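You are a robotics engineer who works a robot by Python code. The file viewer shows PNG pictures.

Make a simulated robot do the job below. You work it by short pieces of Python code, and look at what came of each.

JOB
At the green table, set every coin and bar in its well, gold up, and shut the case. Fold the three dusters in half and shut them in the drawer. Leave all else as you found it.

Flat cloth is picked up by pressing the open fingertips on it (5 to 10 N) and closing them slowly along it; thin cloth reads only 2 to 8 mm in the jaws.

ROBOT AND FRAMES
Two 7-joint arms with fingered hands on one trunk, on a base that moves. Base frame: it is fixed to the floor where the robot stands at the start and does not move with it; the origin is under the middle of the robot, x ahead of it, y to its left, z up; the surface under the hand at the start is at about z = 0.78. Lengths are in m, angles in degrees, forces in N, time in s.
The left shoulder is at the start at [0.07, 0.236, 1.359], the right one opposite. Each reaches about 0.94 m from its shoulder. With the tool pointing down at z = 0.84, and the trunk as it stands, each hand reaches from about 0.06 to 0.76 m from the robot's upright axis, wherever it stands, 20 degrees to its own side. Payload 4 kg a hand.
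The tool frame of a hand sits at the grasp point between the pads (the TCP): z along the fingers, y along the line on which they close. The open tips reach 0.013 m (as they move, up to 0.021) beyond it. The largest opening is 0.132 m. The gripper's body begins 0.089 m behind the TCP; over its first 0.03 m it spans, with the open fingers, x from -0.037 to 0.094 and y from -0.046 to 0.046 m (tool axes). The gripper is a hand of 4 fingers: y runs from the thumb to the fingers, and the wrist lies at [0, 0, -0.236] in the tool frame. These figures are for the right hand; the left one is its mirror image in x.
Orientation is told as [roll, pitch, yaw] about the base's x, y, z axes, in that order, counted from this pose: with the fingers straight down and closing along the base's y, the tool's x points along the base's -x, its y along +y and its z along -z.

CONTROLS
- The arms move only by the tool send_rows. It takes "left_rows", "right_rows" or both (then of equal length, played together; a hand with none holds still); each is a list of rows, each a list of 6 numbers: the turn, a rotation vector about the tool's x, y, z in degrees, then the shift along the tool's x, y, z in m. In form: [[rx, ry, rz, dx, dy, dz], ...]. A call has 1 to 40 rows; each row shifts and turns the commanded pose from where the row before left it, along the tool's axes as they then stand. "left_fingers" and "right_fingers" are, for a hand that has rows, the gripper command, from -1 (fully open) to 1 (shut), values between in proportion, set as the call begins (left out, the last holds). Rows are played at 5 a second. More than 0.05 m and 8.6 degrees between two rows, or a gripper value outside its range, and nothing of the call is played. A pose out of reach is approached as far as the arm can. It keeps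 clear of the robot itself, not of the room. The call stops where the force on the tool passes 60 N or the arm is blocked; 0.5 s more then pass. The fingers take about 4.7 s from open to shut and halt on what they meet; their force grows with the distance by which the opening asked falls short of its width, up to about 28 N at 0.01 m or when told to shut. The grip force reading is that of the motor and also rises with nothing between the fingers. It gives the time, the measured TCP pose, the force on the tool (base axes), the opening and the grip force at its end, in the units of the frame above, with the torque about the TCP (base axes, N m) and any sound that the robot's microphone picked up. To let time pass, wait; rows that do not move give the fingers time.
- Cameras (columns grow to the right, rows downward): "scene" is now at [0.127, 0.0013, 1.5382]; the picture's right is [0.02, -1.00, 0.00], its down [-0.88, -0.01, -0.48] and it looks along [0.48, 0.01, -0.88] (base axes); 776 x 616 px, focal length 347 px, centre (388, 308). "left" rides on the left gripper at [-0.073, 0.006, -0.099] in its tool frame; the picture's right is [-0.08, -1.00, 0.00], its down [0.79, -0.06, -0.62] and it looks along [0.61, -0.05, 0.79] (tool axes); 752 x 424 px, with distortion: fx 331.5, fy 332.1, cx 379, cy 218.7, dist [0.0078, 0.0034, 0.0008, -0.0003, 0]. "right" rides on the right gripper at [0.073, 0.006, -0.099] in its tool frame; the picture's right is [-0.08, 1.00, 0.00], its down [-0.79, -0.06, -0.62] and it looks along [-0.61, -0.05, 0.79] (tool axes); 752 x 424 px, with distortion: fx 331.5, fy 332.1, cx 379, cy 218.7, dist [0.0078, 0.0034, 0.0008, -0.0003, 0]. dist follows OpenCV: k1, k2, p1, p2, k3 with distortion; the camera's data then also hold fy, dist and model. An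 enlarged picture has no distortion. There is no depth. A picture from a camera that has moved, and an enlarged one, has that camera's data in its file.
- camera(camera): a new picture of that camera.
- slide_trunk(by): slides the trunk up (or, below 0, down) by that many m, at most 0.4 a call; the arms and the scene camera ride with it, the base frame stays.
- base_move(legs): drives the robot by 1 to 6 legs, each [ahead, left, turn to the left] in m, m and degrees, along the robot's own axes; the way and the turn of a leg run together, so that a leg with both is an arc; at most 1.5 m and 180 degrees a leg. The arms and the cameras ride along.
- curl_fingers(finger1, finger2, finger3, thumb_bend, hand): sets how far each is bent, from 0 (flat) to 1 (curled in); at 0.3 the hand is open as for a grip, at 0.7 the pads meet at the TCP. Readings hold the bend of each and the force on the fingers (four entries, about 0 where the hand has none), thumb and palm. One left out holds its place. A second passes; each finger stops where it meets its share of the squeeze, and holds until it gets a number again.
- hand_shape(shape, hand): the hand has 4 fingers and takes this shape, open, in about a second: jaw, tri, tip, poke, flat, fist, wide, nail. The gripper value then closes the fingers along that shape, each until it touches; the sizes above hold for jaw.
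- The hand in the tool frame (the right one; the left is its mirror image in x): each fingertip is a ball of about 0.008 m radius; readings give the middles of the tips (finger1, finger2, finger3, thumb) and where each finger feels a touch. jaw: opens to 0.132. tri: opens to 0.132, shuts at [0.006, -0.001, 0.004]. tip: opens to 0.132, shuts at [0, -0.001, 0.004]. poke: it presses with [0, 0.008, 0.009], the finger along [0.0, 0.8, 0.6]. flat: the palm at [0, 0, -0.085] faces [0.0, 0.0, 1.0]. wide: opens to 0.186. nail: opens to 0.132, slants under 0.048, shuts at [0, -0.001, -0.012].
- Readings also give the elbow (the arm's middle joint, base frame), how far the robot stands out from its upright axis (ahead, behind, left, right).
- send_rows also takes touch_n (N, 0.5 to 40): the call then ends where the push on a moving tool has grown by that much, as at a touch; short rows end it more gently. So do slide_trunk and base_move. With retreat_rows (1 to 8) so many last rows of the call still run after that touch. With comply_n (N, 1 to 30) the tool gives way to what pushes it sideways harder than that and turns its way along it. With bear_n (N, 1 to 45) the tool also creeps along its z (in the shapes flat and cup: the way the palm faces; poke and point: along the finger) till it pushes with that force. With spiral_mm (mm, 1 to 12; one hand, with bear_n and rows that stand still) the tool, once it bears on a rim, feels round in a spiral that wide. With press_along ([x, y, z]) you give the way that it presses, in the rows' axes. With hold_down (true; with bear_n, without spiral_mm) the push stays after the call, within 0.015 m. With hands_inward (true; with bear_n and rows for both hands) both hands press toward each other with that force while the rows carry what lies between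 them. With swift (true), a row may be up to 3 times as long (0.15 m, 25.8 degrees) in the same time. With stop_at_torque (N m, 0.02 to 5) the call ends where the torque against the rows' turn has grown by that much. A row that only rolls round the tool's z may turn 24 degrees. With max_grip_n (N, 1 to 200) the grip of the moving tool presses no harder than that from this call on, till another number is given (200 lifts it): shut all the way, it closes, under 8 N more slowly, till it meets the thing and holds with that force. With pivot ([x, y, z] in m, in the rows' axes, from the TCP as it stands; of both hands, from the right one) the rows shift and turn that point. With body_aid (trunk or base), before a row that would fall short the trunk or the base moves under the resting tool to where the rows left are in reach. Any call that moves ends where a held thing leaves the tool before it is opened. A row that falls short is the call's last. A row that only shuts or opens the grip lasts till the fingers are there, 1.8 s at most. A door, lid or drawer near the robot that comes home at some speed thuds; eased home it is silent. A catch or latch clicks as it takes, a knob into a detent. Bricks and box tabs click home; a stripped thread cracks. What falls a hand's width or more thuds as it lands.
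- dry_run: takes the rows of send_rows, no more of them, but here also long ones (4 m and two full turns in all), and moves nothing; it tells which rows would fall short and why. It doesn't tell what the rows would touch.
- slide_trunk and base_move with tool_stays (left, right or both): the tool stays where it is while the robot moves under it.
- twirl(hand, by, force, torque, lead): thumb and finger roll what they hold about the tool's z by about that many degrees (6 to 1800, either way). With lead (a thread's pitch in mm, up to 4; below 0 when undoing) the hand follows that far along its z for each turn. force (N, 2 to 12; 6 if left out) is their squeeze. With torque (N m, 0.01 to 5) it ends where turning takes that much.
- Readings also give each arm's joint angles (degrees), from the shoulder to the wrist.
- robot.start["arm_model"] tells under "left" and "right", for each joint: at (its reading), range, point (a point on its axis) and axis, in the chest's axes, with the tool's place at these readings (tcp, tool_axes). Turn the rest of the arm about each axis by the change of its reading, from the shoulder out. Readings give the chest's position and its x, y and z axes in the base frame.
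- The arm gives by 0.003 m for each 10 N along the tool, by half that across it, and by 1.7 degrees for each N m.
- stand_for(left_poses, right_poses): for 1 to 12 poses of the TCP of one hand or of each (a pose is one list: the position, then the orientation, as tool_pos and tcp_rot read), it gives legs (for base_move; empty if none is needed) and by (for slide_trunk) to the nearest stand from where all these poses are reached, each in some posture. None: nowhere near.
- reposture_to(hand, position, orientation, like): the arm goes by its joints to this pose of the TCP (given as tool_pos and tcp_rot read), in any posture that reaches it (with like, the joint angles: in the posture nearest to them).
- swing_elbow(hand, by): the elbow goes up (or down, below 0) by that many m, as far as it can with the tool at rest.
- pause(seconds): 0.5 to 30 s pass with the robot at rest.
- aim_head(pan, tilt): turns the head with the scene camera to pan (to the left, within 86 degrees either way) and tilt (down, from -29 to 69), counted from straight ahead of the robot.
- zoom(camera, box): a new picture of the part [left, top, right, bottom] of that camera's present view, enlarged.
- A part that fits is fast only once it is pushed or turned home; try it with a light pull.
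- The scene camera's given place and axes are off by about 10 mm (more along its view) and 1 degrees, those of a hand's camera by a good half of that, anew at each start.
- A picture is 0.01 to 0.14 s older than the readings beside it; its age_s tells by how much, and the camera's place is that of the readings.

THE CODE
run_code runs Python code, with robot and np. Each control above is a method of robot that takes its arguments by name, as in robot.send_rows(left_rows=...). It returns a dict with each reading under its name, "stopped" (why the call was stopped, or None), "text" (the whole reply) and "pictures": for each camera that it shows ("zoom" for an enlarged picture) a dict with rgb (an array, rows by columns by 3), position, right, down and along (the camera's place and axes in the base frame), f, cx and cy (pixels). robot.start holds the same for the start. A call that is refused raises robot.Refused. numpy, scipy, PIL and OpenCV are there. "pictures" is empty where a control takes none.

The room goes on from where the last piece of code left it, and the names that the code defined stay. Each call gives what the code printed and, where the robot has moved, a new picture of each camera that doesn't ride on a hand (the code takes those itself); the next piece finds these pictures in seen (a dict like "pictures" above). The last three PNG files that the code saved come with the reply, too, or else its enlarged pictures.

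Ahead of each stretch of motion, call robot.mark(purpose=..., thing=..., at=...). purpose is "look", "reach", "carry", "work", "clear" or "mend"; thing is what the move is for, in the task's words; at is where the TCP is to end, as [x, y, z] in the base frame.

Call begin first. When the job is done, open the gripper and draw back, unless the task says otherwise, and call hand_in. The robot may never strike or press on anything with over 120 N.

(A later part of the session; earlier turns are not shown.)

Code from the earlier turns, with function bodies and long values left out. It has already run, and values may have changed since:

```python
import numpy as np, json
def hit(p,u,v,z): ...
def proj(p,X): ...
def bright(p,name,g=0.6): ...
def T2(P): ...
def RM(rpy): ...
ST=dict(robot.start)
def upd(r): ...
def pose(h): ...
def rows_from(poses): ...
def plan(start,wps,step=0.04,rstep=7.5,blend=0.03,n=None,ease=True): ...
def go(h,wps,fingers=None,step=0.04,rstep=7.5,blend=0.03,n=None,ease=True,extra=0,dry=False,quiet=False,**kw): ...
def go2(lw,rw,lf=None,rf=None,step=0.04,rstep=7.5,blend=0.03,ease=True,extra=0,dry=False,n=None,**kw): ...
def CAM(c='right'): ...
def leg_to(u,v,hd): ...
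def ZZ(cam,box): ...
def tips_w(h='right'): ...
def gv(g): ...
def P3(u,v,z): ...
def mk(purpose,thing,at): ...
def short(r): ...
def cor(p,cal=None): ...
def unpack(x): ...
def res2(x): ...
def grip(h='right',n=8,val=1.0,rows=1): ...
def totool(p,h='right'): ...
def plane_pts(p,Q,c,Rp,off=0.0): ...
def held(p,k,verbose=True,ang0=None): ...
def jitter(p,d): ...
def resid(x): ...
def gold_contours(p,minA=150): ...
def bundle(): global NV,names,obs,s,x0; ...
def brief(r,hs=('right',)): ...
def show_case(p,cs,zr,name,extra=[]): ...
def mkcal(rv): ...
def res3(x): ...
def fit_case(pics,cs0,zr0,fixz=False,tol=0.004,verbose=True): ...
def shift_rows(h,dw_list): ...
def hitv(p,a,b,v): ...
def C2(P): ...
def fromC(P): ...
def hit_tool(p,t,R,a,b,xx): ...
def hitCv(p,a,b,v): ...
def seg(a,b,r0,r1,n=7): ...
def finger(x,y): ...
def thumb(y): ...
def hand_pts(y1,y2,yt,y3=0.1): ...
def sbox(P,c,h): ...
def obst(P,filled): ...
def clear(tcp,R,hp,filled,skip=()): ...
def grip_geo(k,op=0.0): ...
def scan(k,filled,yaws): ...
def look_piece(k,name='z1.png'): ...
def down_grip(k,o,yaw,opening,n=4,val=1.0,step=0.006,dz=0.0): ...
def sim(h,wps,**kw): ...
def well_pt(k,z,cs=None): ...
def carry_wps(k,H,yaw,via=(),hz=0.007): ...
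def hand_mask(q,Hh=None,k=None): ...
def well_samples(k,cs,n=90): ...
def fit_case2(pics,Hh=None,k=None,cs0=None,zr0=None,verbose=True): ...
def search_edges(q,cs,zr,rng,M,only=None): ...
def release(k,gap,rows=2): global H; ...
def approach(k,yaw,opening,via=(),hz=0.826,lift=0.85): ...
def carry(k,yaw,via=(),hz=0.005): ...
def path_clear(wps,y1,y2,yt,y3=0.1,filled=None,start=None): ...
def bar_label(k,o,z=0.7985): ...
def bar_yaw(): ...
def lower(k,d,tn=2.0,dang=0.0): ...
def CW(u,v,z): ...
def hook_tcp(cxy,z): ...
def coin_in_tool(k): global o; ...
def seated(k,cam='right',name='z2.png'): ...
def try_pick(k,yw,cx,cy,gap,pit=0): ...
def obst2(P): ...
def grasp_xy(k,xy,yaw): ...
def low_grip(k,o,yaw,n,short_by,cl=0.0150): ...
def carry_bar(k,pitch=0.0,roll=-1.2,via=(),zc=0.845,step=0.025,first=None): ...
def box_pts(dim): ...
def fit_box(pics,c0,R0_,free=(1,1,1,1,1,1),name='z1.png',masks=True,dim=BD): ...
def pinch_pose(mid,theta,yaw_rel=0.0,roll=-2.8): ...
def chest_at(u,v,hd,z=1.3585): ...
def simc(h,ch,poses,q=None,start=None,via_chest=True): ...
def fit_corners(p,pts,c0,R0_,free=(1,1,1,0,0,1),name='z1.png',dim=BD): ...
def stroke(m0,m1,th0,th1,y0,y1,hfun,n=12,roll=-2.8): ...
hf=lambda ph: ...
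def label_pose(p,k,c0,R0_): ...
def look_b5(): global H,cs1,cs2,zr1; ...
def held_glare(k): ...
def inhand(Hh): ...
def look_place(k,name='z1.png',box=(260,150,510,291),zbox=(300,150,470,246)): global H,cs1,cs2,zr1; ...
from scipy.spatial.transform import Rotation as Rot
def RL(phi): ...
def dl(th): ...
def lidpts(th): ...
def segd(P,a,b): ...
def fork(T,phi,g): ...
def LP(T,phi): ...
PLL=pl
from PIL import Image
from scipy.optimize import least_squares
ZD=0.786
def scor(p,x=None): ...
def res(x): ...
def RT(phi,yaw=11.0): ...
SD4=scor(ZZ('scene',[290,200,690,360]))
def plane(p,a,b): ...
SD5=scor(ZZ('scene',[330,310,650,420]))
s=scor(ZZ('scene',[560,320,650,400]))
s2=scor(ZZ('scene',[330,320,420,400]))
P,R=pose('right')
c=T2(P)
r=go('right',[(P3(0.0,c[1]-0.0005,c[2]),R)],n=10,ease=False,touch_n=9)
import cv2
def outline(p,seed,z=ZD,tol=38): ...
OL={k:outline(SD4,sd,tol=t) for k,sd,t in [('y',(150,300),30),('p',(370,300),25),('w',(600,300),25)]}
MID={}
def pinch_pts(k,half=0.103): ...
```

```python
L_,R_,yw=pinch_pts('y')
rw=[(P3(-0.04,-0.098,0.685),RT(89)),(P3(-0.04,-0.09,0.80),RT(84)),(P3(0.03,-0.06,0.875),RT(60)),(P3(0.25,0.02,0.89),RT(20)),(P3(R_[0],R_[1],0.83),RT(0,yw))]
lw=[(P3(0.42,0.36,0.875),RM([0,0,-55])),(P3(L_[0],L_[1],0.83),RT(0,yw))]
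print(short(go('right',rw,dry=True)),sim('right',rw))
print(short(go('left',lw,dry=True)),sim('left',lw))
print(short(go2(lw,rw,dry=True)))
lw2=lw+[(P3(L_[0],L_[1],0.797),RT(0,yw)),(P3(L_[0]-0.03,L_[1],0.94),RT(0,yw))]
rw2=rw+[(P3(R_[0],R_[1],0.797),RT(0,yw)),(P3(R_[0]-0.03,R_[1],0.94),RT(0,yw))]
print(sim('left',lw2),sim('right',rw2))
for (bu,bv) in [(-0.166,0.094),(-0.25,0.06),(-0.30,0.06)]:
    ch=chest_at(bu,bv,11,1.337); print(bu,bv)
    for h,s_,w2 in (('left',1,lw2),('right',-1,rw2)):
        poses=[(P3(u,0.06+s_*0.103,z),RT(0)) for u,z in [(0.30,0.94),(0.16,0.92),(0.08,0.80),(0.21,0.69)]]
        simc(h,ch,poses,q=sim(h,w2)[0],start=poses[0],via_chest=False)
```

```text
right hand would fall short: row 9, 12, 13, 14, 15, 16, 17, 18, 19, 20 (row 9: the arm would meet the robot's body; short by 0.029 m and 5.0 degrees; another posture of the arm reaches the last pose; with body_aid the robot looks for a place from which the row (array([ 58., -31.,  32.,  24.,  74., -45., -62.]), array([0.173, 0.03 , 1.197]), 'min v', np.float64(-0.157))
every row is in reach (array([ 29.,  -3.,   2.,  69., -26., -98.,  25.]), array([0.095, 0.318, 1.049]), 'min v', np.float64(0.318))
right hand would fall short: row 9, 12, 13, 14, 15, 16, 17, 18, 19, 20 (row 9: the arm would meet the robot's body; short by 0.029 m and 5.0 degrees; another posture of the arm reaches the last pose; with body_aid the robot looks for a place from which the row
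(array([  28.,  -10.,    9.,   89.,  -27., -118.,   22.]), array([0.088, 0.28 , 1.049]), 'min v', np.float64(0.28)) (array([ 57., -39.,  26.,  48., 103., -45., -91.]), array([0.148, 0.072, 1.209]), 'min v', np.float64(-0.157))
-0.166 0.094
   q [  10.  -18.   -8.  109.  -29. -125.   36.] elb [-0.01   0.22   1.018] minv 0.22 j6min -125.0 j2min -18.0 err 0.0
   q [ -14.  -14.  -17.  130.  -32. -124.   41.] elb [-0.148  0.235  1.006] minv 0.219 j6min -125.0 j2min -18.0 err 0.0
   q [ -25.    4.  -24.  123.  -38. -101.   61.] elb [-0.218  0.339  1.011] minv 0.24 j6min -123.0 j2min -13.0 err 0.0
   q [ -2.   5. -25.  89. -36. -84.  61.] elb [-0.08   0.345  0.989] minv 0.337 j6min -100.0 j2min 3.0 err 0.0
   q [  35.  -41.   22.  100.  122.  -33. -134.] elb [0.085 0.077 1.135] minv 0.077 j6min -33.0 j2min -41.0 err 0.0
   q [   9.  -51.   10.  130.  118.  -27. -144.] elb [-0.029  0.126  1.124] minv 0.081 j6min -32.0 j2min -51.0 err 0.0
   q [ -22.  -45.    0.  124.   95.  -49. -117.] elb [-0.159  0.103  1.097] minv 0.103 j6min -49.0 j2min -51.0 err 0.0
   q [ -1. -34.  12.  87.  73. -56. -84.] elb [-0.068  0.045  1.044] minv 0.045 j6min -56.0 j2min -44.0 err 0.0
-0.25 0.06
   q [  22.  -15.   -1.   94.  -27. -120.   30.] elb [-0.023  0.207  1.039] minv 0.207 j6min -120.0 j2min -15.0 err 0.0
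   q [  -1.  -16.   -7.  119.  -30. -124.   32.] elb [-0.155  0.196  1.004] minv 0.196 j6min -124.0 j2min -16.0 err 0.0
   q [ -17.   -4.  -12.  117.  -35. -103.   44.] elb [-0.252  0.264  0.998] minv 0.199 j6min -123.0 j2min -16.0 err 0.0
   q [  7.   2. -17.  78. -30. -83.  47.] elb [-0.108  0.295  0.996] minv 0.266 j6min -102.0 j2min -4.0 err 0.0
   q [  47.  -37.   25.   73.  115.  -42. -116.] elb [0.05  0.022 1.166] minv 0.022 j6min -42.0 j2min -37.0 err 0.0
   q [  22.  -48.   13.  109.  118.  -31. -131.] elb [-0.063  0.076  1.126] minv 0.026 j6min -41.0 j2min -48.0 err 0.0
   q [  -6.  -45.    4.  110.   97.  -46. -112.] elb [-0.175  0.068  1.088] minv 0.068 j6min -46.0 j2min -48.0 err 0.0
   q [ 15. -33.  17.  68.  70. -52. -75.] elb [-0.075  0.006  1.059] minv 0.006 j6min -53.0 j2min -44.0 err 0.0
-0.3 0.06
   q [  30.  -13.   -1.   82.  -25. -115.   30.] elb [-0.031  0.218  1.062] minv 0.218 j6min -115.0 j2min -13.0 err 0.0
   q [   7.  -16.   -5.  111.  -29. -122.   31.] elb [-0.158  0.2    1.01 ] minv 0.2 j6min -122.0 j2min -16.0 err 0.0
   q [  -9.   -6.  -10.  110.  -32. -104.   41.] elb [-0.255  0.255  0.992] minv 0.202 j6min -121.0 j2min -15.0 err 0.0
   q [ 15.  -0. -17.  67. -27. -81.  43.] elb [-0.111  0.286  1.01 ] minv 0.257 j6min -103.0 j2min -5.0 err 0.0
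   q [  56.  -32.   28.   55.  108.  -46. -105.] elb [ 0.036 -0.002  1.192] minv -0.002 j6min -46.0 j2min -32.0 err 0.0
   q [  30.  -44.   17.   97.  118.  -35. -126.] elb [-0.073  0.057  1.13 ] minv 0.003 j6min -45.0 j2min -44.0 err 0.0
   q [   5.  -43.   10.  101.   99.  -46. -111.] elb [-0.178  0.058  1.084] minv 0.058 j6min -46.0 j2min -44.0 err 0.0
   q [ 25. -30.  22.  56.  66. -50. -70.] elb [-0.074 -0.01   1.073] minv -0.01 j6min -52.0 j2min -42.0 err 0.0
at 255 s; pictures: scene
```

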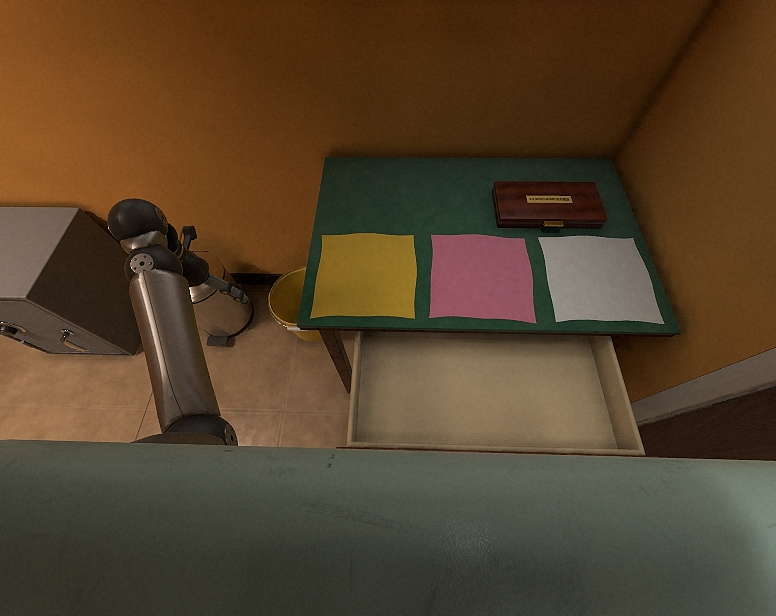

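```python
def relp(P,R,st):
    u,v,hd,zc=st; x,y,h0=ST['robot x, y, heading']; z0=ST['chest position'][2]
    B=P3(u,v,0); Rr=Rot.from_euler('z',h0-hd,degrees=True).as_matrix()
    return Rr@(P-B)+np.array([x,y,z0-zc]),Rr@R
def robp(a,l,z,phi,yaw=0):
    x,y,h0=ST['robot x, y, heading']; Rr=Rot.from_euler('z',h0,degrees=True).as_matrix()
    return Rr@np.array([a,l,z])+[x,y,0],RT(phi,h0+yaw)
def oracle(h,poses,st,pre):
    w=list(pre)+[relp(P,R,st) for P,R in poses]
    seq=[pose(h)]; idx=[]
    for P,R in w:
        P0,R0=seq[-1]; rv=Rot.from_matrix(R0.T@R).as_rotvec()
        n=max(1,int(np.ceil(np.linalg.norm(P-P0)/0.09)))
        for i in range(1,n+1): seq.append((P0+(P-P0)*i/n,R0@Rot.from_rotvec(rv*i/n).as_matrix()))
        idx.append(len(seq)-1)
    rows=rows_from(seq)
    r=robot.dry_run(**{h+'_rows':rows})
    return idx,r['text'][:260].replace('\n',' ')
preR=[(P3(-0.04,-0.098,0.685),RT(89)),(P3(0.1,-0.14,0.80),RT(60)),(P3(0.30,-0.14,0.78),RT(10))]
preL=[robp(0.47,0.236,0.80,0)]
def seq(cv,lv,s_,phis=(0,10,15,15,5,0)):
    return [(P3(u,v+s_*0.103,z),RT(ph)) for (u,v,z),ph in zip([(0.45,cv,0.797),(0.43,cv,0.93),(0.28,lv,0.93),(0.14,lv,0.90),(0.08,lv,0.80),(0.21,lv,0.69)],phis)]
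for st in [(-0.10,0.0,11,1.457),(-0.14,0.0,11,1.457),(-0.17,0.0,11,1.40),(-0.19,0.0,11,1.337)]:
    print(st); print('  L',oracle('left',seq(0,0,1),st,preL)); print('  R',oracle('right',seq(0,0,-1),st,preR))
```

```text
(-0.1, 0.0, 11, 1.457)
  L ([3, 6, 8, 10, 12, 14, 16], 'every row is in reach left fingertips at the last pose, as now bent (base frame): [[0.18, 0.214, 0.565], [0.176, 0.237, 0.565], [0.171, 0.259, 0.565], [0.028, 0.208, 0.566]]')
  R ([1, 4, 7, 10, 12, 14, 16, 18, 20], 'every row is in reach right fingertips at the last pose, as now bent (base frame): [[0.139, 0.043, 0.568], [0.145, 0.021, 0.567], [0.148, -0.002, 0.568], [0.133, 0.019, 0.569]]')
(-0.14, 0.0, 11, 1.457)
  L ([3, 6, 8, 10, 12, 14, 16], 'every row is in reach left fingertips at the last pose, as now bent (base frame): [[0.219, 0.222, 0.565], [0.215, 0.244, 0.565], [0.21, 0.267, 0.565], [0.068, 0.215, 0.566]]')
  R ([1, 4, 7, 10, 12, 14, 16, 18, 20], 'every row is in reach right fingertips at the last pose, as now bent (base frame): [[0.178, 0.051, 0.569], [0.184, 0.029, 0.568], [0.187, 0.006, 0.569], [0.172, 0.026, 0.57]]')
(-0.17, 0.0, 11, 1.4)
  L ([3, 6, 8, 10, 12, 14, 16], 'every row is in reach left fingertips at the last pose, as now bent (base frame): [[0.249, 0.227, 0.622], [0.244, 0.25, 0.622], [0.24, 0.273, 0.622], [0.097, 0.221, 0.623]]')
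  R ([1, 4, 7, 10, 12, 14, 16, 18, 20], 'every row is in reach right fingertips at the last pose, as now bent (base frame): [[0.208, 0.057, 0.626], [0.213, 0.034, 0.625], [0.216, 0.012, 0.626], [0.201, 0.032, 0.627]]')
(-0.19, 0.0, 11, 1.337)
  L ([3, 6, 8, 10, 12, 14, 16], 'every row is in reach left fingertips at the last pose, as now bent (base frame): [[0.268, 0.231, 0.685], [0.264, 0.254, 0.685], [0.259, 0.276, 0.685], [0.117, 0.225, 0.686]]')
  R ([1, 4, 7, 10, 12, 14, 16, 18, 20], 'every row is in reach right fingertips at the last pose, as now bent (base frame): [[0.227, 0.06, 0.689], [0.232, 0.038, 0.688], [0.236, 0.015, 0.689], [0.22, 0.036, 0.69]]')
at 255 s; pictures: scene
```

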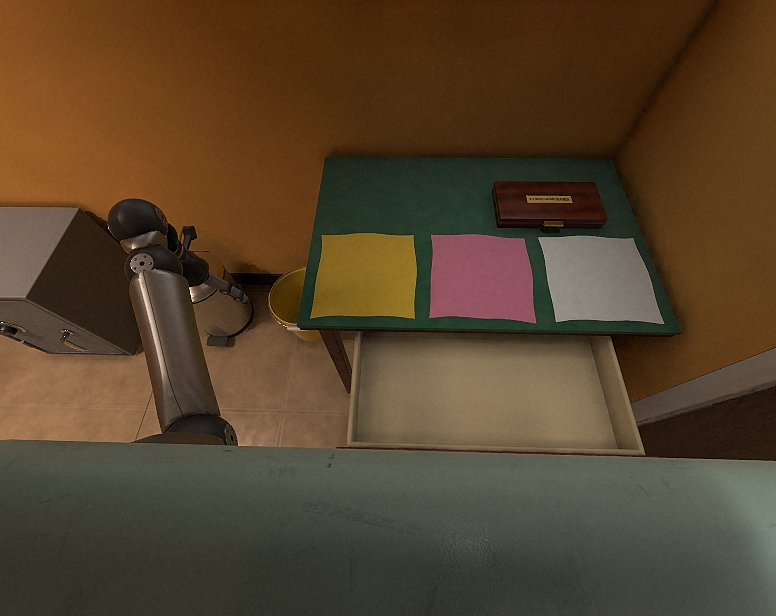

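```python
def sh(t): return 'ok' if t[1].startswith('every') else (t[0],t[1][:150])
for st in [(-0.12,0.0,11,1.457),(-0.16,0.0,11,1.42)]:
    for cv,lv in [(0.05,-0.05),(0.08,-0.05),(0.10,-0.03),(0.10,-0.08),(0.13,0)]:
        print(st,cv,lv,'L',sh(oracle('left',seq(cv,lv,1),st,preL)),'R',sh(oracle('right',seq(cv,lv,-1),st,preR)))
st=(-0.12,0.0,11,1.457)
for half in (0.11,0.103,0.095,0.085):
    lw=preL*3+[relp(P3(0.45,0.16,0.8),RT(0),st),relp(P3(0.45,half,0.8),RT(0),st)]; rw=preR+[relp(P3(0.45,-0.16,0.8),RT(0),st),relp(P3(0.45,-half,0.8),RT(0),st)]
    r=robot.dry_run(left_rows=rows_from([pose('left')]+lw),right_rows=rows_from([pose('right')]+rw)); print(half,r['text'][:200])
```

```text
(-0.12, 0.0, 11, 1.457) 0.05 -0.05 L ok R ok
(-0.12, 0.0, 11, 1.457) 0.08 -0.05 L ok R ok
(-0.12, 0.0, 11, 1.457) 0.1 -0.03 L ok R ok
(-0.12, 0.0, 11, 1.457) 0.1 -0.08 L ok R ok
(-0.12, 0.0, 11, 1.457) 0.13 0 L ok R ok
(-0.16, 0.0, 11, 1.42) 0.05 -0.05 L ok R ok
(-0.16, 0.0, 11, 1.42) 0.08 -0.05 L ok R ok
(-0.16, 0.0, 11, 1.42) 0.1 -0.03 L ok R ok
(-0.16, 0.0, 11, 1.42) 0.1 -0.08 L ok R ok
(-0.16, 0.0, 11, 1.42) 0.13 0 L ok R ok
0.11 every row is in reach
left fingertips at the last pose, as now bent (base frame): [[0.434, 0.271, 0.676], [0.429, 0.293, 0.676], [0.425, 0.316, 0.676], [0.282, 0.264, 0.676]]
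right fingertips at the l
0.103 every row is in reach
left fingertips at the last pose, as now bent (base frame): [[0.435, 0.264, 0.676], [0.431, 0.286, 0.676], [0.426, 0.309, 0.676], [0.283, 0.258, 0.676]]
right fingertips at the l
0.095 every row is in reach
left fingertips at the last pose, as now bent (base frame): [[0.437, 0.256, 0.675], [0.432, 0.279, 0.676], [0.428, 0.301, 0.676], [0.285, 0.25, 0.676]]
right fingertips at the la
0.085 every row is in reach
left fingertips at the last pose, as now bent (base frame): [[0.439, 0.246, 0.675], [0.434, 0.269, 0.676], [0.43, 0.291, 0.676], [0.287, 0.24, 0.676]]
right fingertips at the las
at 255 s; pictures: scene
```

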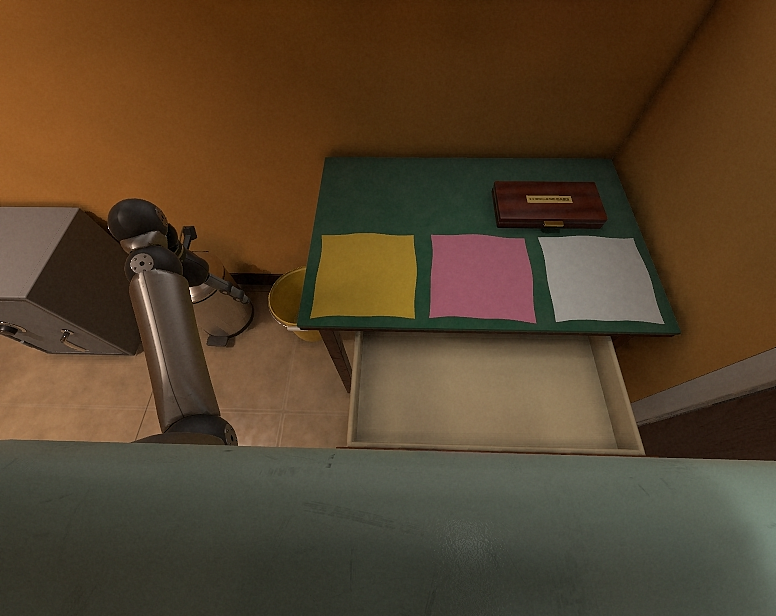

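```python
st=(-0.11,0.125,11,1.44)
print(sh(oracle('left',seq(0.1885,0.058,1),st,preL)),sh(oracle('right',seq(0.1885,0.058,-1),st,preR)))
P,R=pose('right'); c=T2(P)
mk('clear','drawer handle',P3(-0.04,c[1],c[2]+0.10))
r=go('right',[(P3(c[0]+0.001,c[1],c[2]),R)],n=4,fingers=gv(0.06)); 
if ST['right_finger_gap']>0.02:
    r=go('right',[(P3(-0.042,c[1],c[2]+0.002),R)],n=3); print(ST['right_finger forces'])
    p=cor(CAM('right')); bright(p,'a.png',0.6)
    if max(ST['right_finger forces'])<1 and ST['right_finger_gap']>0.03:
        r=robot.slide_trunk(by=0.103); upd(r); brief(r,('right','left'))
```

```text
ok ok
t 257.5 stopped: None
  right uvz [-0.0018 -0.0972  0.6853] rot [89.0, -0.2, -78.9] F [-0.1, -0.4, 0.1] gap 0.0595 grip 0.1 elb [-0.285 -0.119  1.045] q [-37.8, -2.9, -5.5, 50.0, 12.1, 76.5, 6.0]
t 259.3 stopped: None
  right uvz [-0.0415 -0.0976  0.6854] rot [89.0, -0.2, -78.9] F [0.3, -0.3, 0.3] gap 0.0595 grip 0.3 elb [-0.29  -0.116  1.048] q [-38.7, -3.3, -4.4, 45.4, 11.6, 82.2, 6.0]
[0.0, 0.0, 0.1, 0.0, 0.0, 0.1]
t 261.0 stopped: None
  right uvz [-0.0411 -0.0981  0.7883] rot [89.0, 0.3, -79.0] F [-0.2, -0.3, 0.0] gap 0.0595 grip 0.1 elb [-0.287 -0.116  1.151] q [-38.3, -3.4, -4.5, 44.7, 12.5, 82.5, 7.3]
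  left uvz [0.3197 0.5176 0.9758] rot [-0.1, 0.2, 11.0] F [-0.3, 0.2, 0.1] gap 0.1318 grip 0.1 elb [0.003 0.38  1.111] q [12.1, 5.9, 22.3, 98.0, 2.0, -111.6, 65.0]
at 261 s; pictures: scene, a.png
```

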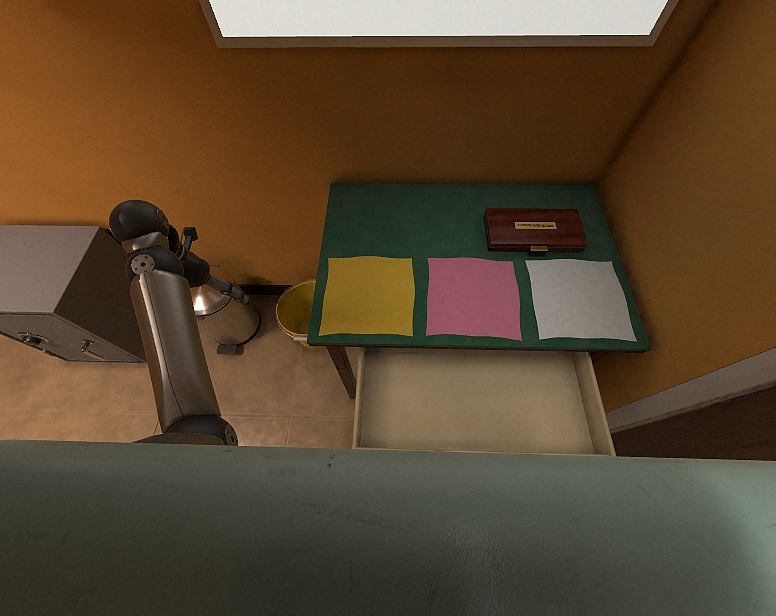

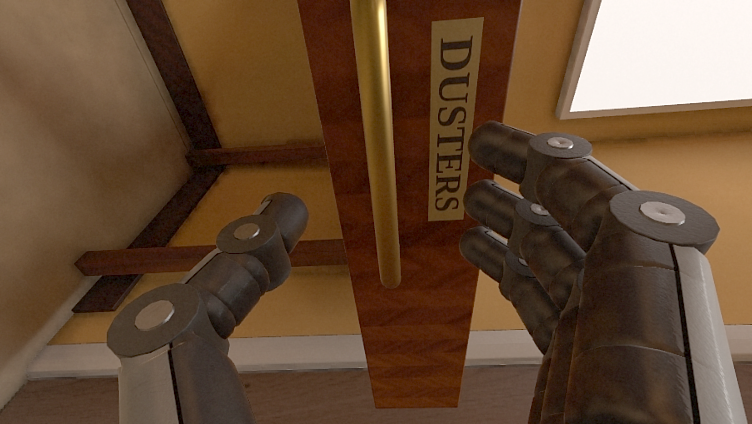

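```python
bx,by,bh=ST['robot x, y, heading']; b=T2(np.array([bx,by,0])); off=np.array([-0.11-b[0],0.125-b[1]]); print(off)
L_,R_,yw=pinch_pts('y',0.108)
rw=[(P3(-0.025,-0.10,0.85),RT(80)),(P3(0.12,-0.10,0.875),RT(45)),(P3(0.28,-0.02,0.875),RT(12)),(P3(R_[0]-off[0],R_[1]-off[1],0.84),RT(0,yw))]
lw=[(P3(0.37,0.35,0.89),RM([0,0,-55])),(P3(L_[0]-off[0],L_[1]-off[1],0.84),RT(0,yw))]
d=short(go2(lw,rw,dry=True)); print(d)
if d.startswith('every'):
    mk('reach','yellow duster',P3(R_[0],R_[1],0.84))
    r=go2(lw,rw,lf=gv(0.06),rf=gv(0.06))
    r=robot.base_move(legs=[leg_to(-0.11,0.125,11)]); upd(r); brief(r,('right','left'))
    pr=cor(CAM('right')); bright(pr,'a.png',0.7); pl=CAM('left'); bright(pl,'b.png',0.7)
    s=scor(ZZ('scene',[240,200,480,400])); bright(s,'c.png',0.7)
```

```text
[0.0564 0.0308]
right hand would fall short: row 15 (row 15: the arm would meet the robot's body; short by 0.027 m and 2.0 degrees; another posture of the arm reaches the last pose; with body_aid the robot looks for a place from which the rows are in reach)
at 261 s; pictures: scene
```

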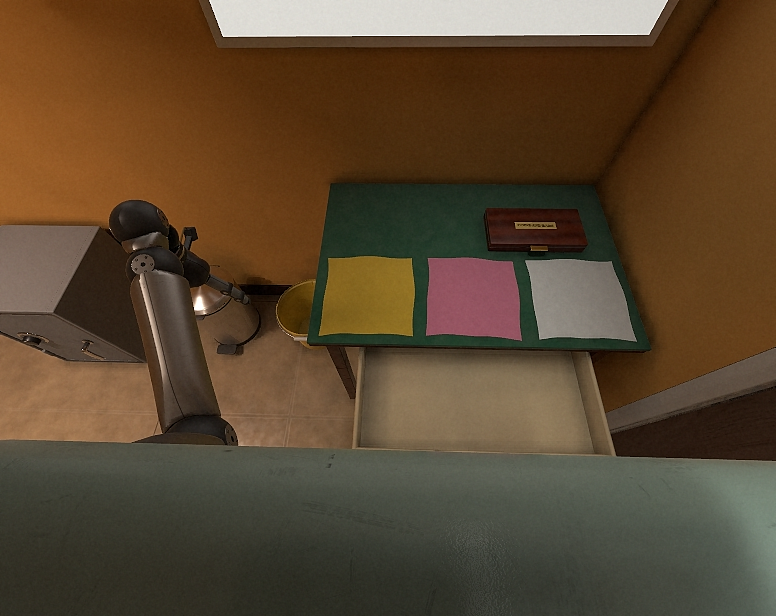

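```python
end=(P3(R_[0]-off[0],R_[1]-off[1],0.84),RT(0,yw))
print(len(plan(pose('right'),rw)))
V={'a':rw,
'b':[(P3(-0.025,-0.10,0.85),RT(80)),(P3(0.15,-0.11,0.87),RT(45)),(P3(0.33,-0.06,0.86),RT(12)),end],
'c':[(P3(-0.025,-0.10,0.85),RT(80)),(P3(0.15,-0.08,0.87),RT(55)),(P3(0.33,0.03,0.87),RT(30)),end],
'd':[(P3(-0.025,-0.10,0.85),RT(80)),(P3(0.15,-0.11,0.86),RT(45)),(P3(0.35,-0.03,0.85),RT(18)),end]}
for k,w in V.items():
    print(k,short(go('right',w,dry=True)))
    for i in range(1,len(w)+1): print('    ',sim('right',w[:i])[:2])
```

```text
17
a right hand would fall short: row 15 (row 15: the arm would meet the robot's body; short by 0.027 m and 2.0 degrees; another posture of the arm reaches the last pose; with body_aid the robot looks for a place from which the rows are in reach)
     (array([-57.,   2., -11.,  81.,  15.,  55.,   6.]), array([-0.374, -0.142,  1.227]))
     (array([-53.,   4., -11., 120.,  13., -21.,  -2.]), array([-0.358, -0.16 ,  1.21 ]))
     (array([ -0.,   1., -32.,  98.,  65., -84., -33.]), array([-0.074, -0.128,  1.095]))
     (array([ 26., -17., -15.,  52.,  47., -78., -26.]), array([ 0.074, -0.026,  1.161]))
b every row is in reach
     (array([-57.,   2., -11.,  81.,  15.,  55.,   6.]), array([-0.374, -0.142,  1.227]))
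     (array([-48.,   5., -10., 119.,  11., -25.,   0.]), array([-0.337, -0.166,  1.189]))
     (array([  0.,  -0., -16.,  94.,  27., -82., -10.]), array([-0.066, -0.127,  1.095]))
     (array([ 24., -12., -19.,  58.,  26., -83.,  -4.]), array([ 0.063, -0.055,  1.145]))
c right hand would fall short: row 15 (row 15: the arm would meet the robot's body; short by 0.015 m and 6.0 degrees; another posture of the arm reaches the last pose; with body_aid the robot looks for a place from which the rows are in reach)
     (array([-57.,   2., -11.,  81.,  15.,  55.,   6.]), array([-0.374, -0.142,  1.227]))
     (array([-49.,   2., -13., 112.,  14.,  -8.,  -3.]), array([-0.342, -0.145,  1.192]))
     (array([-10., -16., -19.,  96.,  43., -52., -30.]), array([-0.125, -0.029,  1.112]))
     (array([ 27., -19., -12.,  50.,  51., -76., -31.]), array([ 0.077, -0.018,  1.167]))
d right hand would fall short: row 16 (row 16: the arm would meet the robot's body; short by 0.013 m and 2.0 degrees; another posture of the arm reaches the last pose; with body_aid the robot looks for a place from which the rows are in reach)
     (array([-57.,   2., -11.,  81.,  15.,  55.,   6.]), array([-0.374, -0.142,  1.227]))
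     (array([-48.,   5., -10., 117.,  11., -24.,   1.]), array([-0.334, -0.166,  1.186]))
     (array([  1.,  -4., -18.,  90.,  31., -72., -13.]), array([-0.066, -0.103,  1.097]))
     (array([ 24., -13., -19.,  57.,  31., -83.,  -9.]), array([ 0.065, -0.049,  1.148]))
at 261 s; pictures: scene
```

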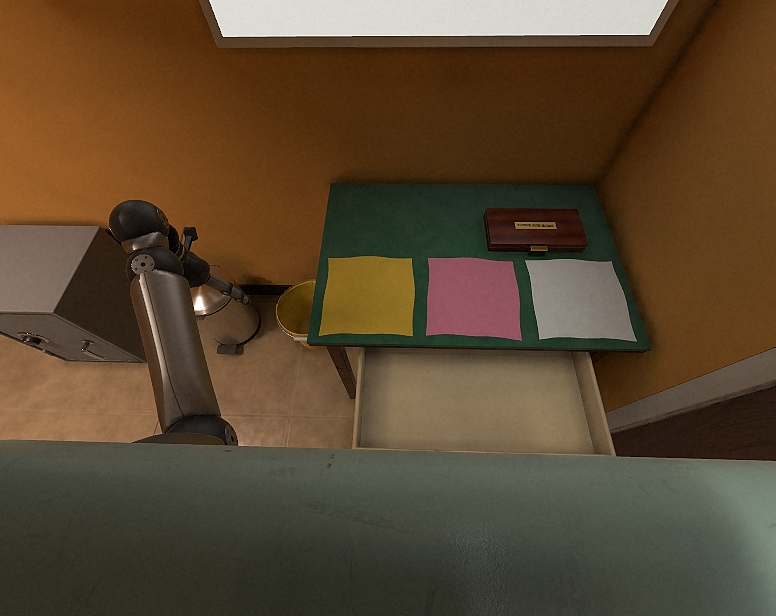

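```python
off=np.array([-0.11-b[0],0.183-b[1]]); print(off)
rw=[(P3(-0.025,-0.10,0.85),RT(80)),(P3(0.15,-0.11,0.87),RT(45)),(P3(0.32,-0.07,0.86),RT(12)),(P3(R_[0]-off[0],R_[1]-off[1],0.84),RT(0,yw))]
lw=[(P3(0.37,0.33,0.89),RM([0,0,-55])),(P3(L_[0]-off[0],L_[1]-off[1],0.84),RT(0,yw))]
d=short(go2(lw,rw,dry=True)); print(d,sim('left',lw),sim('right',rw))
if d.startswith('every'):
    mk('reach','yellow duster',P3(R_[0],R_[1],0.84))
    r=go2(lw,rw,lf=gv(0.06),rf=gv(0.06))
    r=robot.base_move(legs=[leg_to(-0.11,0.183,11)]); upd(r); brief(r,('right','left'))
    pr=cor(CAM('right')); bright(pr,'a.png',0.7); pl=CAM('left'); bright(pl,'b.png',0.7)
    s=scor(ZZ('scene',[270,200,510,400])); bright(s,'c.png',0.7)
```

```text
[0.0564 0.0888]
every row is in reach (array([ 21.,  -3., -12.,  65., -22., -86.,  35.]), array([0.054, 0.309, 1.131]), 'min v', np.float64(0.309)) (array([ 21.,  -8., -15.,  64.,  22., -86.,  -6.]), array([ 0.051, -0.083,  1.133]), 'min v', np.float64(-0.168))
t 264.6 stopped: None
  left uvz [0.3908 0.2075 0.8405] rot [0.1, -0.1, -78.0] F [0.3, 0.0, -0.6] gap 0.06 grip 0.0 elb [0.048 0.307 1.125] q [19.8, -3.3, -11.7, 67.7, -20.4, -87.3, 33.4]
  right uvz [ 0.3936 -0.0082  0.8401] rot [0.1, -0.1, -78.3] F [-0.3, 0.1, 0.0] gap 0.0597 grip 0.1 elb [ 0.047 -0.088  1.126] q [19.6, -6.9, -16.1, 66.7, 21.8, -87.0, -4.8]
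t 266.3 stopped: None
  right uvz [0.4501 0.0788 0.84  ] rot [0.1, -0.2, -78.3] F [-0.2, 0.2, 0.4] gap 0.0597 grip 0.0 elb [ 0.102 -0.002  1.126] q [19.5, -6.9, -16.2, 66.9, 21.9, -87.0, -4.8]
  left uvz [0.4473 0.2948 0.8406] rot [0.1, -0.1, -78.0] F [0.6, -0.1, -0.1] gap 0.06 grip 0.1 elb [0.104 0.393 1.124] q [19.7, -3.3, -11.7, 67.9, -20.4, -87.4, 33.3]
at 266 s; pictures: scene, a.png, b.png, c.png
```

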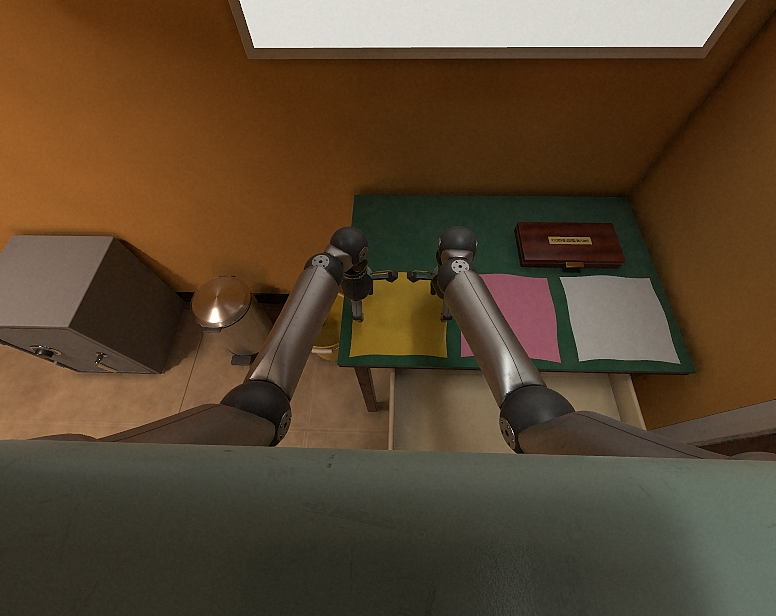

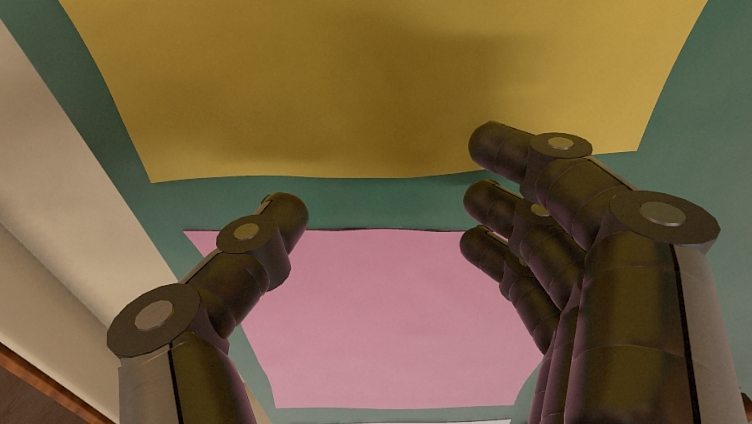

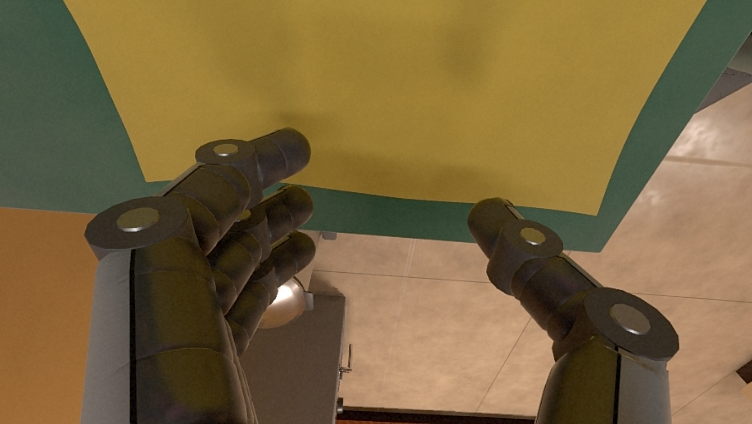

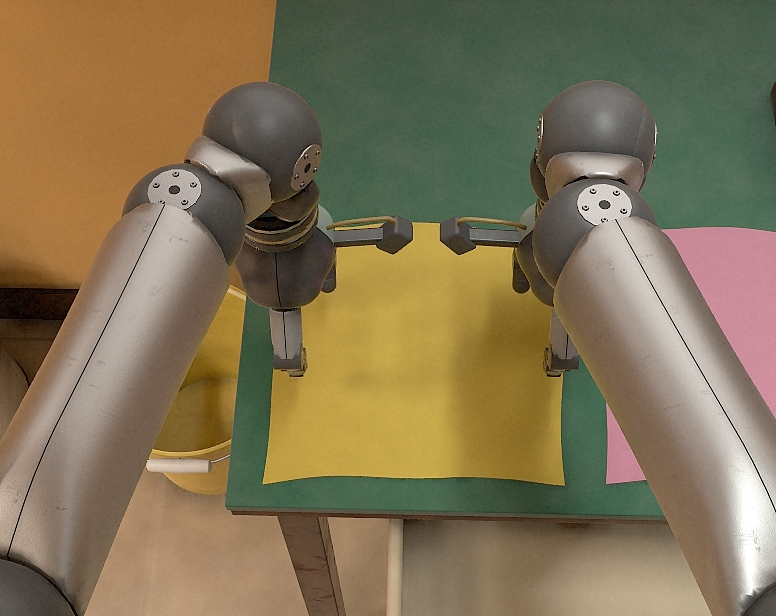

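```python
print('R',[np.round(T2(hit(pr,a,b,ZD)),4) for a,b in [(150,182),(639,151),(390,177)]])
print('L',[np.round(T2(hit(pl,a,b,ZD)),4) for a,b in [(145,181),(597,214),(390,197)]])
print('R tips',[np.round(proj(pr,t)) for t in tips_w('right')]); print('L tips',[np.round(proj(pl,t)) for t in tips_w('left')])
print(ST['left_fingertips'],ST['right_fingertips'])
zl=ZZ('left',[240,110,540,290]); 
from PIL import ImageDraw
im=Image.fromarray((255*(zl['rgb']/255.)**0.6).astype(np.uint8)); dr=ImageDraw.Draw(im)
for t,rad in zip(tips_w('left'),(0.008,0.008,0.008,0.0095)):
    q=proj(zl,t); rr=rad*zl['f']/((t-zl['position'])@np.array(zl['along'])); dr.ellipse([q[0]-rr,q[1]-rr,q[0]+rr,q[1]+rr],outline=(0,255,255))
im.save('a.png')
```

```text
R [array([0.3228, 0.0682, 0.786 ]), array([0.5773, 0.0711, 0.786 ]), array([0.452 , 0.0636, 0.786 ])]
L [array([0.5689, 0.3268, 0.786 ]), array([0.3166, 0.325 , 0.786 ]), array([0.4369, 0.3246, 0.786 ])]
R tips [array([494., 148.]), array([488., 205.]), array([480., 248.]), array([285., 219.])]
L tips [array([266., 141.]), array([275., 196.]), array([282., 243.]), array([479., 211.])]
[[-0.0228, 0.0382, 0.0051], [0.0002, 0.0381, 0.0058], [0.0233, 0.0375, 0.0053], [-0.0001, -0.0401, 0.0039]] [[0.0233, 0.0384, 0.0057], [-0.0003, 0.0392, 0.0047], [-0.0231, 0.0388, 0.005], [0.0, -0.0398, 0.0027]]
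at 266 s; pictures: a.png
```

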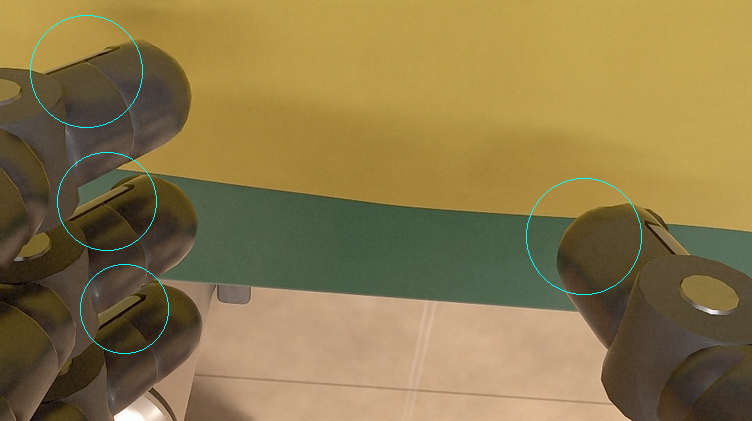

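```python
def lcor(p,x=None):
    x=LCAL if x is None else x
    q=dict(p); Hx=np.array([p['right'],p['down'],p['along']],float).T
    Rw=Hx@Rot.from_rotvec(x[:3]).as_matrix()@Hx.T
    for k in ('right','down','along'): q[k]=Rw@np.array(p[k],float)
    q['position']=np.array(p['position'],float)+Hx@x[3:6]
    return q
TL=tips_w('left'); obsT=[(137,97),(148,225),(158,325),(613,263)]
YC={'FL':P3(0.573,0.318,ZD),'NL':P3(0.3205,0.3157,ZD),'FR':P3(0.5768,0.0705,ZD),'pFL':P3(0.579,0.0205,ZD)}
def resl(x):
    out=[]
    q=lcor(zl,x)
    for t,o in zip(TL,obsT): out+=list((np.array(proj(q,t))-o)/4.0)
    q=lcor(pl,x)
    for k,o in (('FL',(145,181)),('NL',(597,214))): out+=list((hit(q,o[0],o[1],ZD)-YC[k]-np.append(x[6:8],0))[:2]/0.001)
    q=lcor(PLL,x)
    for k,o in (('FL',(391,66)),('NL',(372,269)),('FR',(670,85)),('pFL',(724,87))): out+=list((hit(q,o[0],o[1],ZD)-YC[k]-np.append(x[8:10],0))[:2]/0.0015)
    return np.array(out+list(x[:3]/np.radians(0.7))+list(x[3:6]/0.006)+list(x[6:]/0.004))
sol=least_squares(resl,np.zeros(10)); LCAL=sol.x[:6]; print(np.round(np.degrees(sol.x[:3]),2),np.round(sol.x[3:],4),np.round(sol.fun[:20],1))
q=lcor(pl); print('L',[np.round(T2(hit(q,a,b,ZD)),4) for a,b in [(145,181),(597,214),(390,197)]])
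print([np.round(T2(hit(q,a,b,ZD)),4) for a,b in [(100,70),(630,130),(660,75)]],[np.round(T2(hit(pr,a,b,ZD)),4) for a,b in [(118,110),(95,60),(660,95),(680,50)]])
```

```text
[ 0.4   0.22 -0.17] [-0.0064 -0.0027 -0.003   0.0012  0.0047 -0.0016  0.0016] [-0.7  0.6 -0.  -0.3  0.6  0.7 -0.  -0.9 -0.1  0.4  0.2 -0.1 -0.5  0.1 -0.1  0.2  0.4 -0.7  0.   0.5]
L [array([0.575 , 0.3229, 0.786 ]), array([0.3227, 0.32  , 0.786 ]), array([0.443 , 0.3201, 0.786 ])]
[array([0.5758, 0.2671, 0.786 ]), array([0.3321, 0.27  , 0.786 ]), array([0.3332, 0.245 , 0.786 ])] [array([0.3274, 0.1072, 0.786 ]), array([0.3297, 0.1285, 0.786 ]), array([0.5748, 0.0989, 0.786 ]), array([0.5743, 0.1172, 0.786 ])]
at 266 s; pictures: none, as the robot has not moved
```

```python
Lp=P3(0.4495,0.2955,0.805); Rp=P3(0.452,0.0875,0.805); yw=11.7
mk('reach','yellow duster',Rp-[0,0,0.006])
r=go2([(Lp,RT(0,yw))],[(Rp,RT(0,yw))],step=0.014)
Z6=[[0]*6]
r=robot.send_rows(left_rows=Z6*4,right_rows=Z6*4,bear_n=7); upd(r); brief(r,('left','right'))
print(ST['left_finger forces'],ST['right_finger forces']); print([ (k,v) for k,v in r.items() if k not in ST or 'bear' in k or 'push' in k])
pr=cor(CAM('right')); bright(pr,'a.png',0.7); pl=lcor(CAM('left')); bright(pl,'b.png',0.7)
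```

```text
t 268.1 stopped: None
  left uvz [0.4496 0.2954 0.8049] rot [-0.1, -0.1, -78.5] F [-0.3, -0.2, 0.1] gap 0.06 grip 0.1 elb [0.116 0.397 1.13 ] q [21.9, -2.4, -13.9, 59.3, -18.8, -80.6, 32.7]
  right uvz [0.4507 0.0866 0.8054] rot [0.1, -0.2, -78.3] F [-0.3, 0.0, 0.1] gap 0.0597 grip 0.1 elb [0.11  0.01  1.132] q [21.1, -9.1, -14.0, 58.3, 20.2, -80.1, -4.1]
t 269.4 stopped: None
  left uvz [0.4501 0.2958 0.7974] rot [0.5, 0.0, -78.4] F [-1.0, 0.5, 6.6] gap 0.06 grip 0.1 elb [0.118 0.398 1.131] q [22.5, -2.1, -14.9, 57.3, -18.0, -78.5, 32.7]
  right uvz [0.4519 0.0873 0.7985] rot [0.5, -0.2, -78.4] F [-1.3, -2.1, 7.8] gap 0.0597 grip 0.0 elb [0.114 0.013 1.134] q [21.8, -9.5, -13.2, 55.9, 19.6, -78.0, -3.8]
[0.1, 0.0, 0.0, 0.1, 0.0, 0.0] [0.0, 0.0, 0.1, 0.0, 0.0, 0.0]
[]
at 269 s; pictures: scene, a.png, b.png
```

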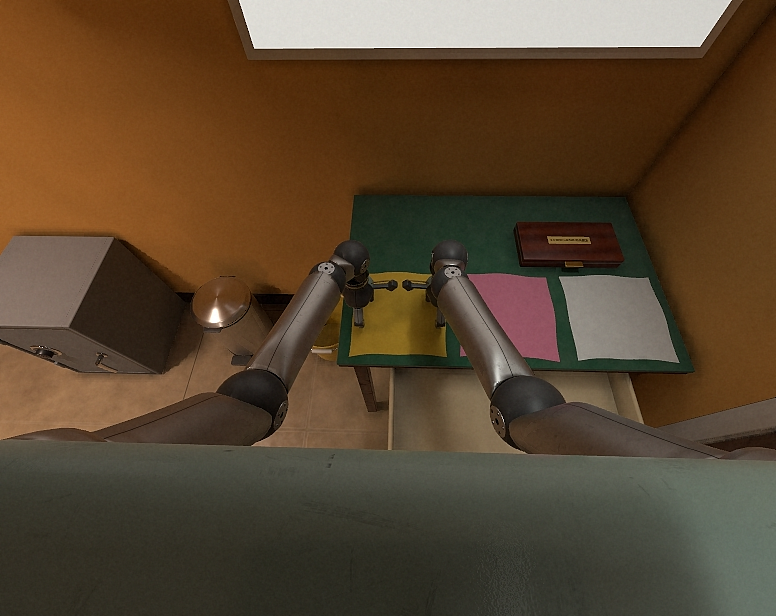

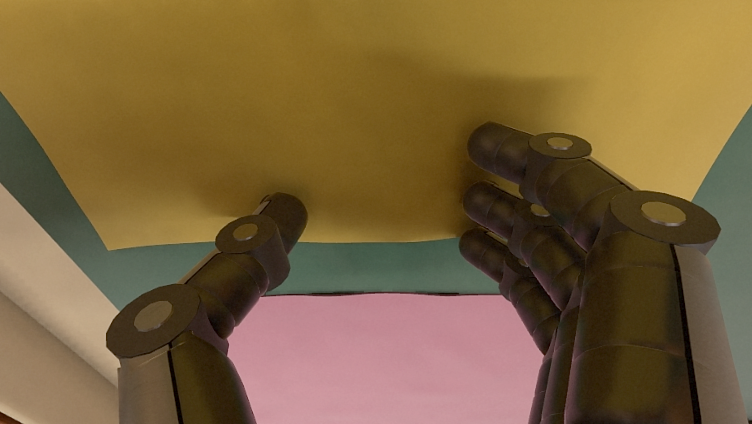

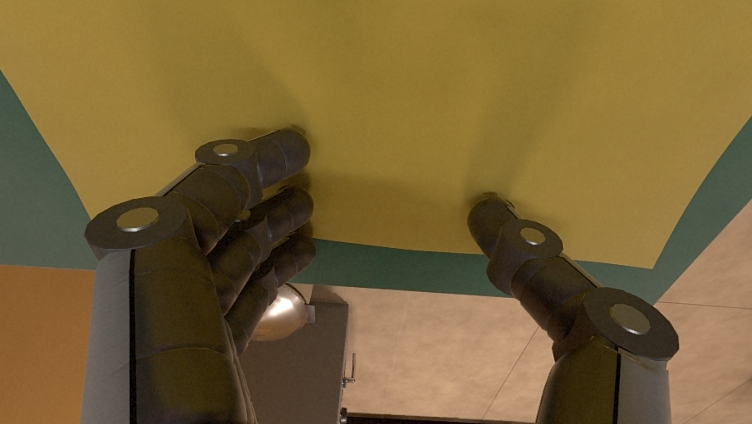

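```python
print(ST['left_torque'],ST['right_torque'])
mk('work','yellow duster',pose('right')[0])
r=robot.send_rows(left_rows=Z6*12,right_rows=Z6*12,left_fingers=1.0,right_fingers=1.0,bear_n=7,max_grip_n=200); upd(r); brief(r,('left','right'))
print(ST['left_finger forces'],ST['right_finger forces'],ST['left_fingertips'],ST['right_fingertips'])
pr=cor(CAM('right')); bright(pr,'a.png',0.7); pl=lcor(CAM('left')); bright(pl,'b.png',0.7)
s=scor(ZZ('scene',[320,240,480,380])); bright(s,'c.png',0.7)
```

```text
[0.16, -0.14, 0.02] [0.03, -0.12, 0.0]
t 275.4 stopped: None
  left uvz [0.4499 0.2943 0.7967] rot [0.1, -0.2, -78.4] F [-1.3, -1.8, 7.2] gap 0.0055 grip 28.4 elb [0.12  0.396 1.132] q [22.7, -2.4, -14.6, 56.7, -18.1, -78.5, 32.6]
  right uvz [0.4512 0.0893 0.7975] rot [0.1, -0.1, -78.5] F [-1.8, 1.9, 5.8] gap 0.0055 grip 27.4 elb [0.115 0.013 1.135] q [22.0, -9.7, -13.1, 55.3, 19.5, -78.1, -3.7]
[0.1, 0.0, 0.0, 0.0, 0.0, 0.0] [0.1, 0.0, 0.0, 0.0, 0.0, 0.0] [[-0.0226, -0.0036, 0.0023], [0.0, 0.0056, 0.0044], [0.0224, -0.0023, -0.0003], [-0.0004, -0.0125, 0.001]] [[0.0232, -0.0071, 0.0002], [-0.0001, 0.0003, 0.0038], [-0.0232, -0.0127, -0.0024], [-0.0002, -0.018, 0.0011]]
at 275 s; pictures: scene, a.png, b.png, c.png
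```

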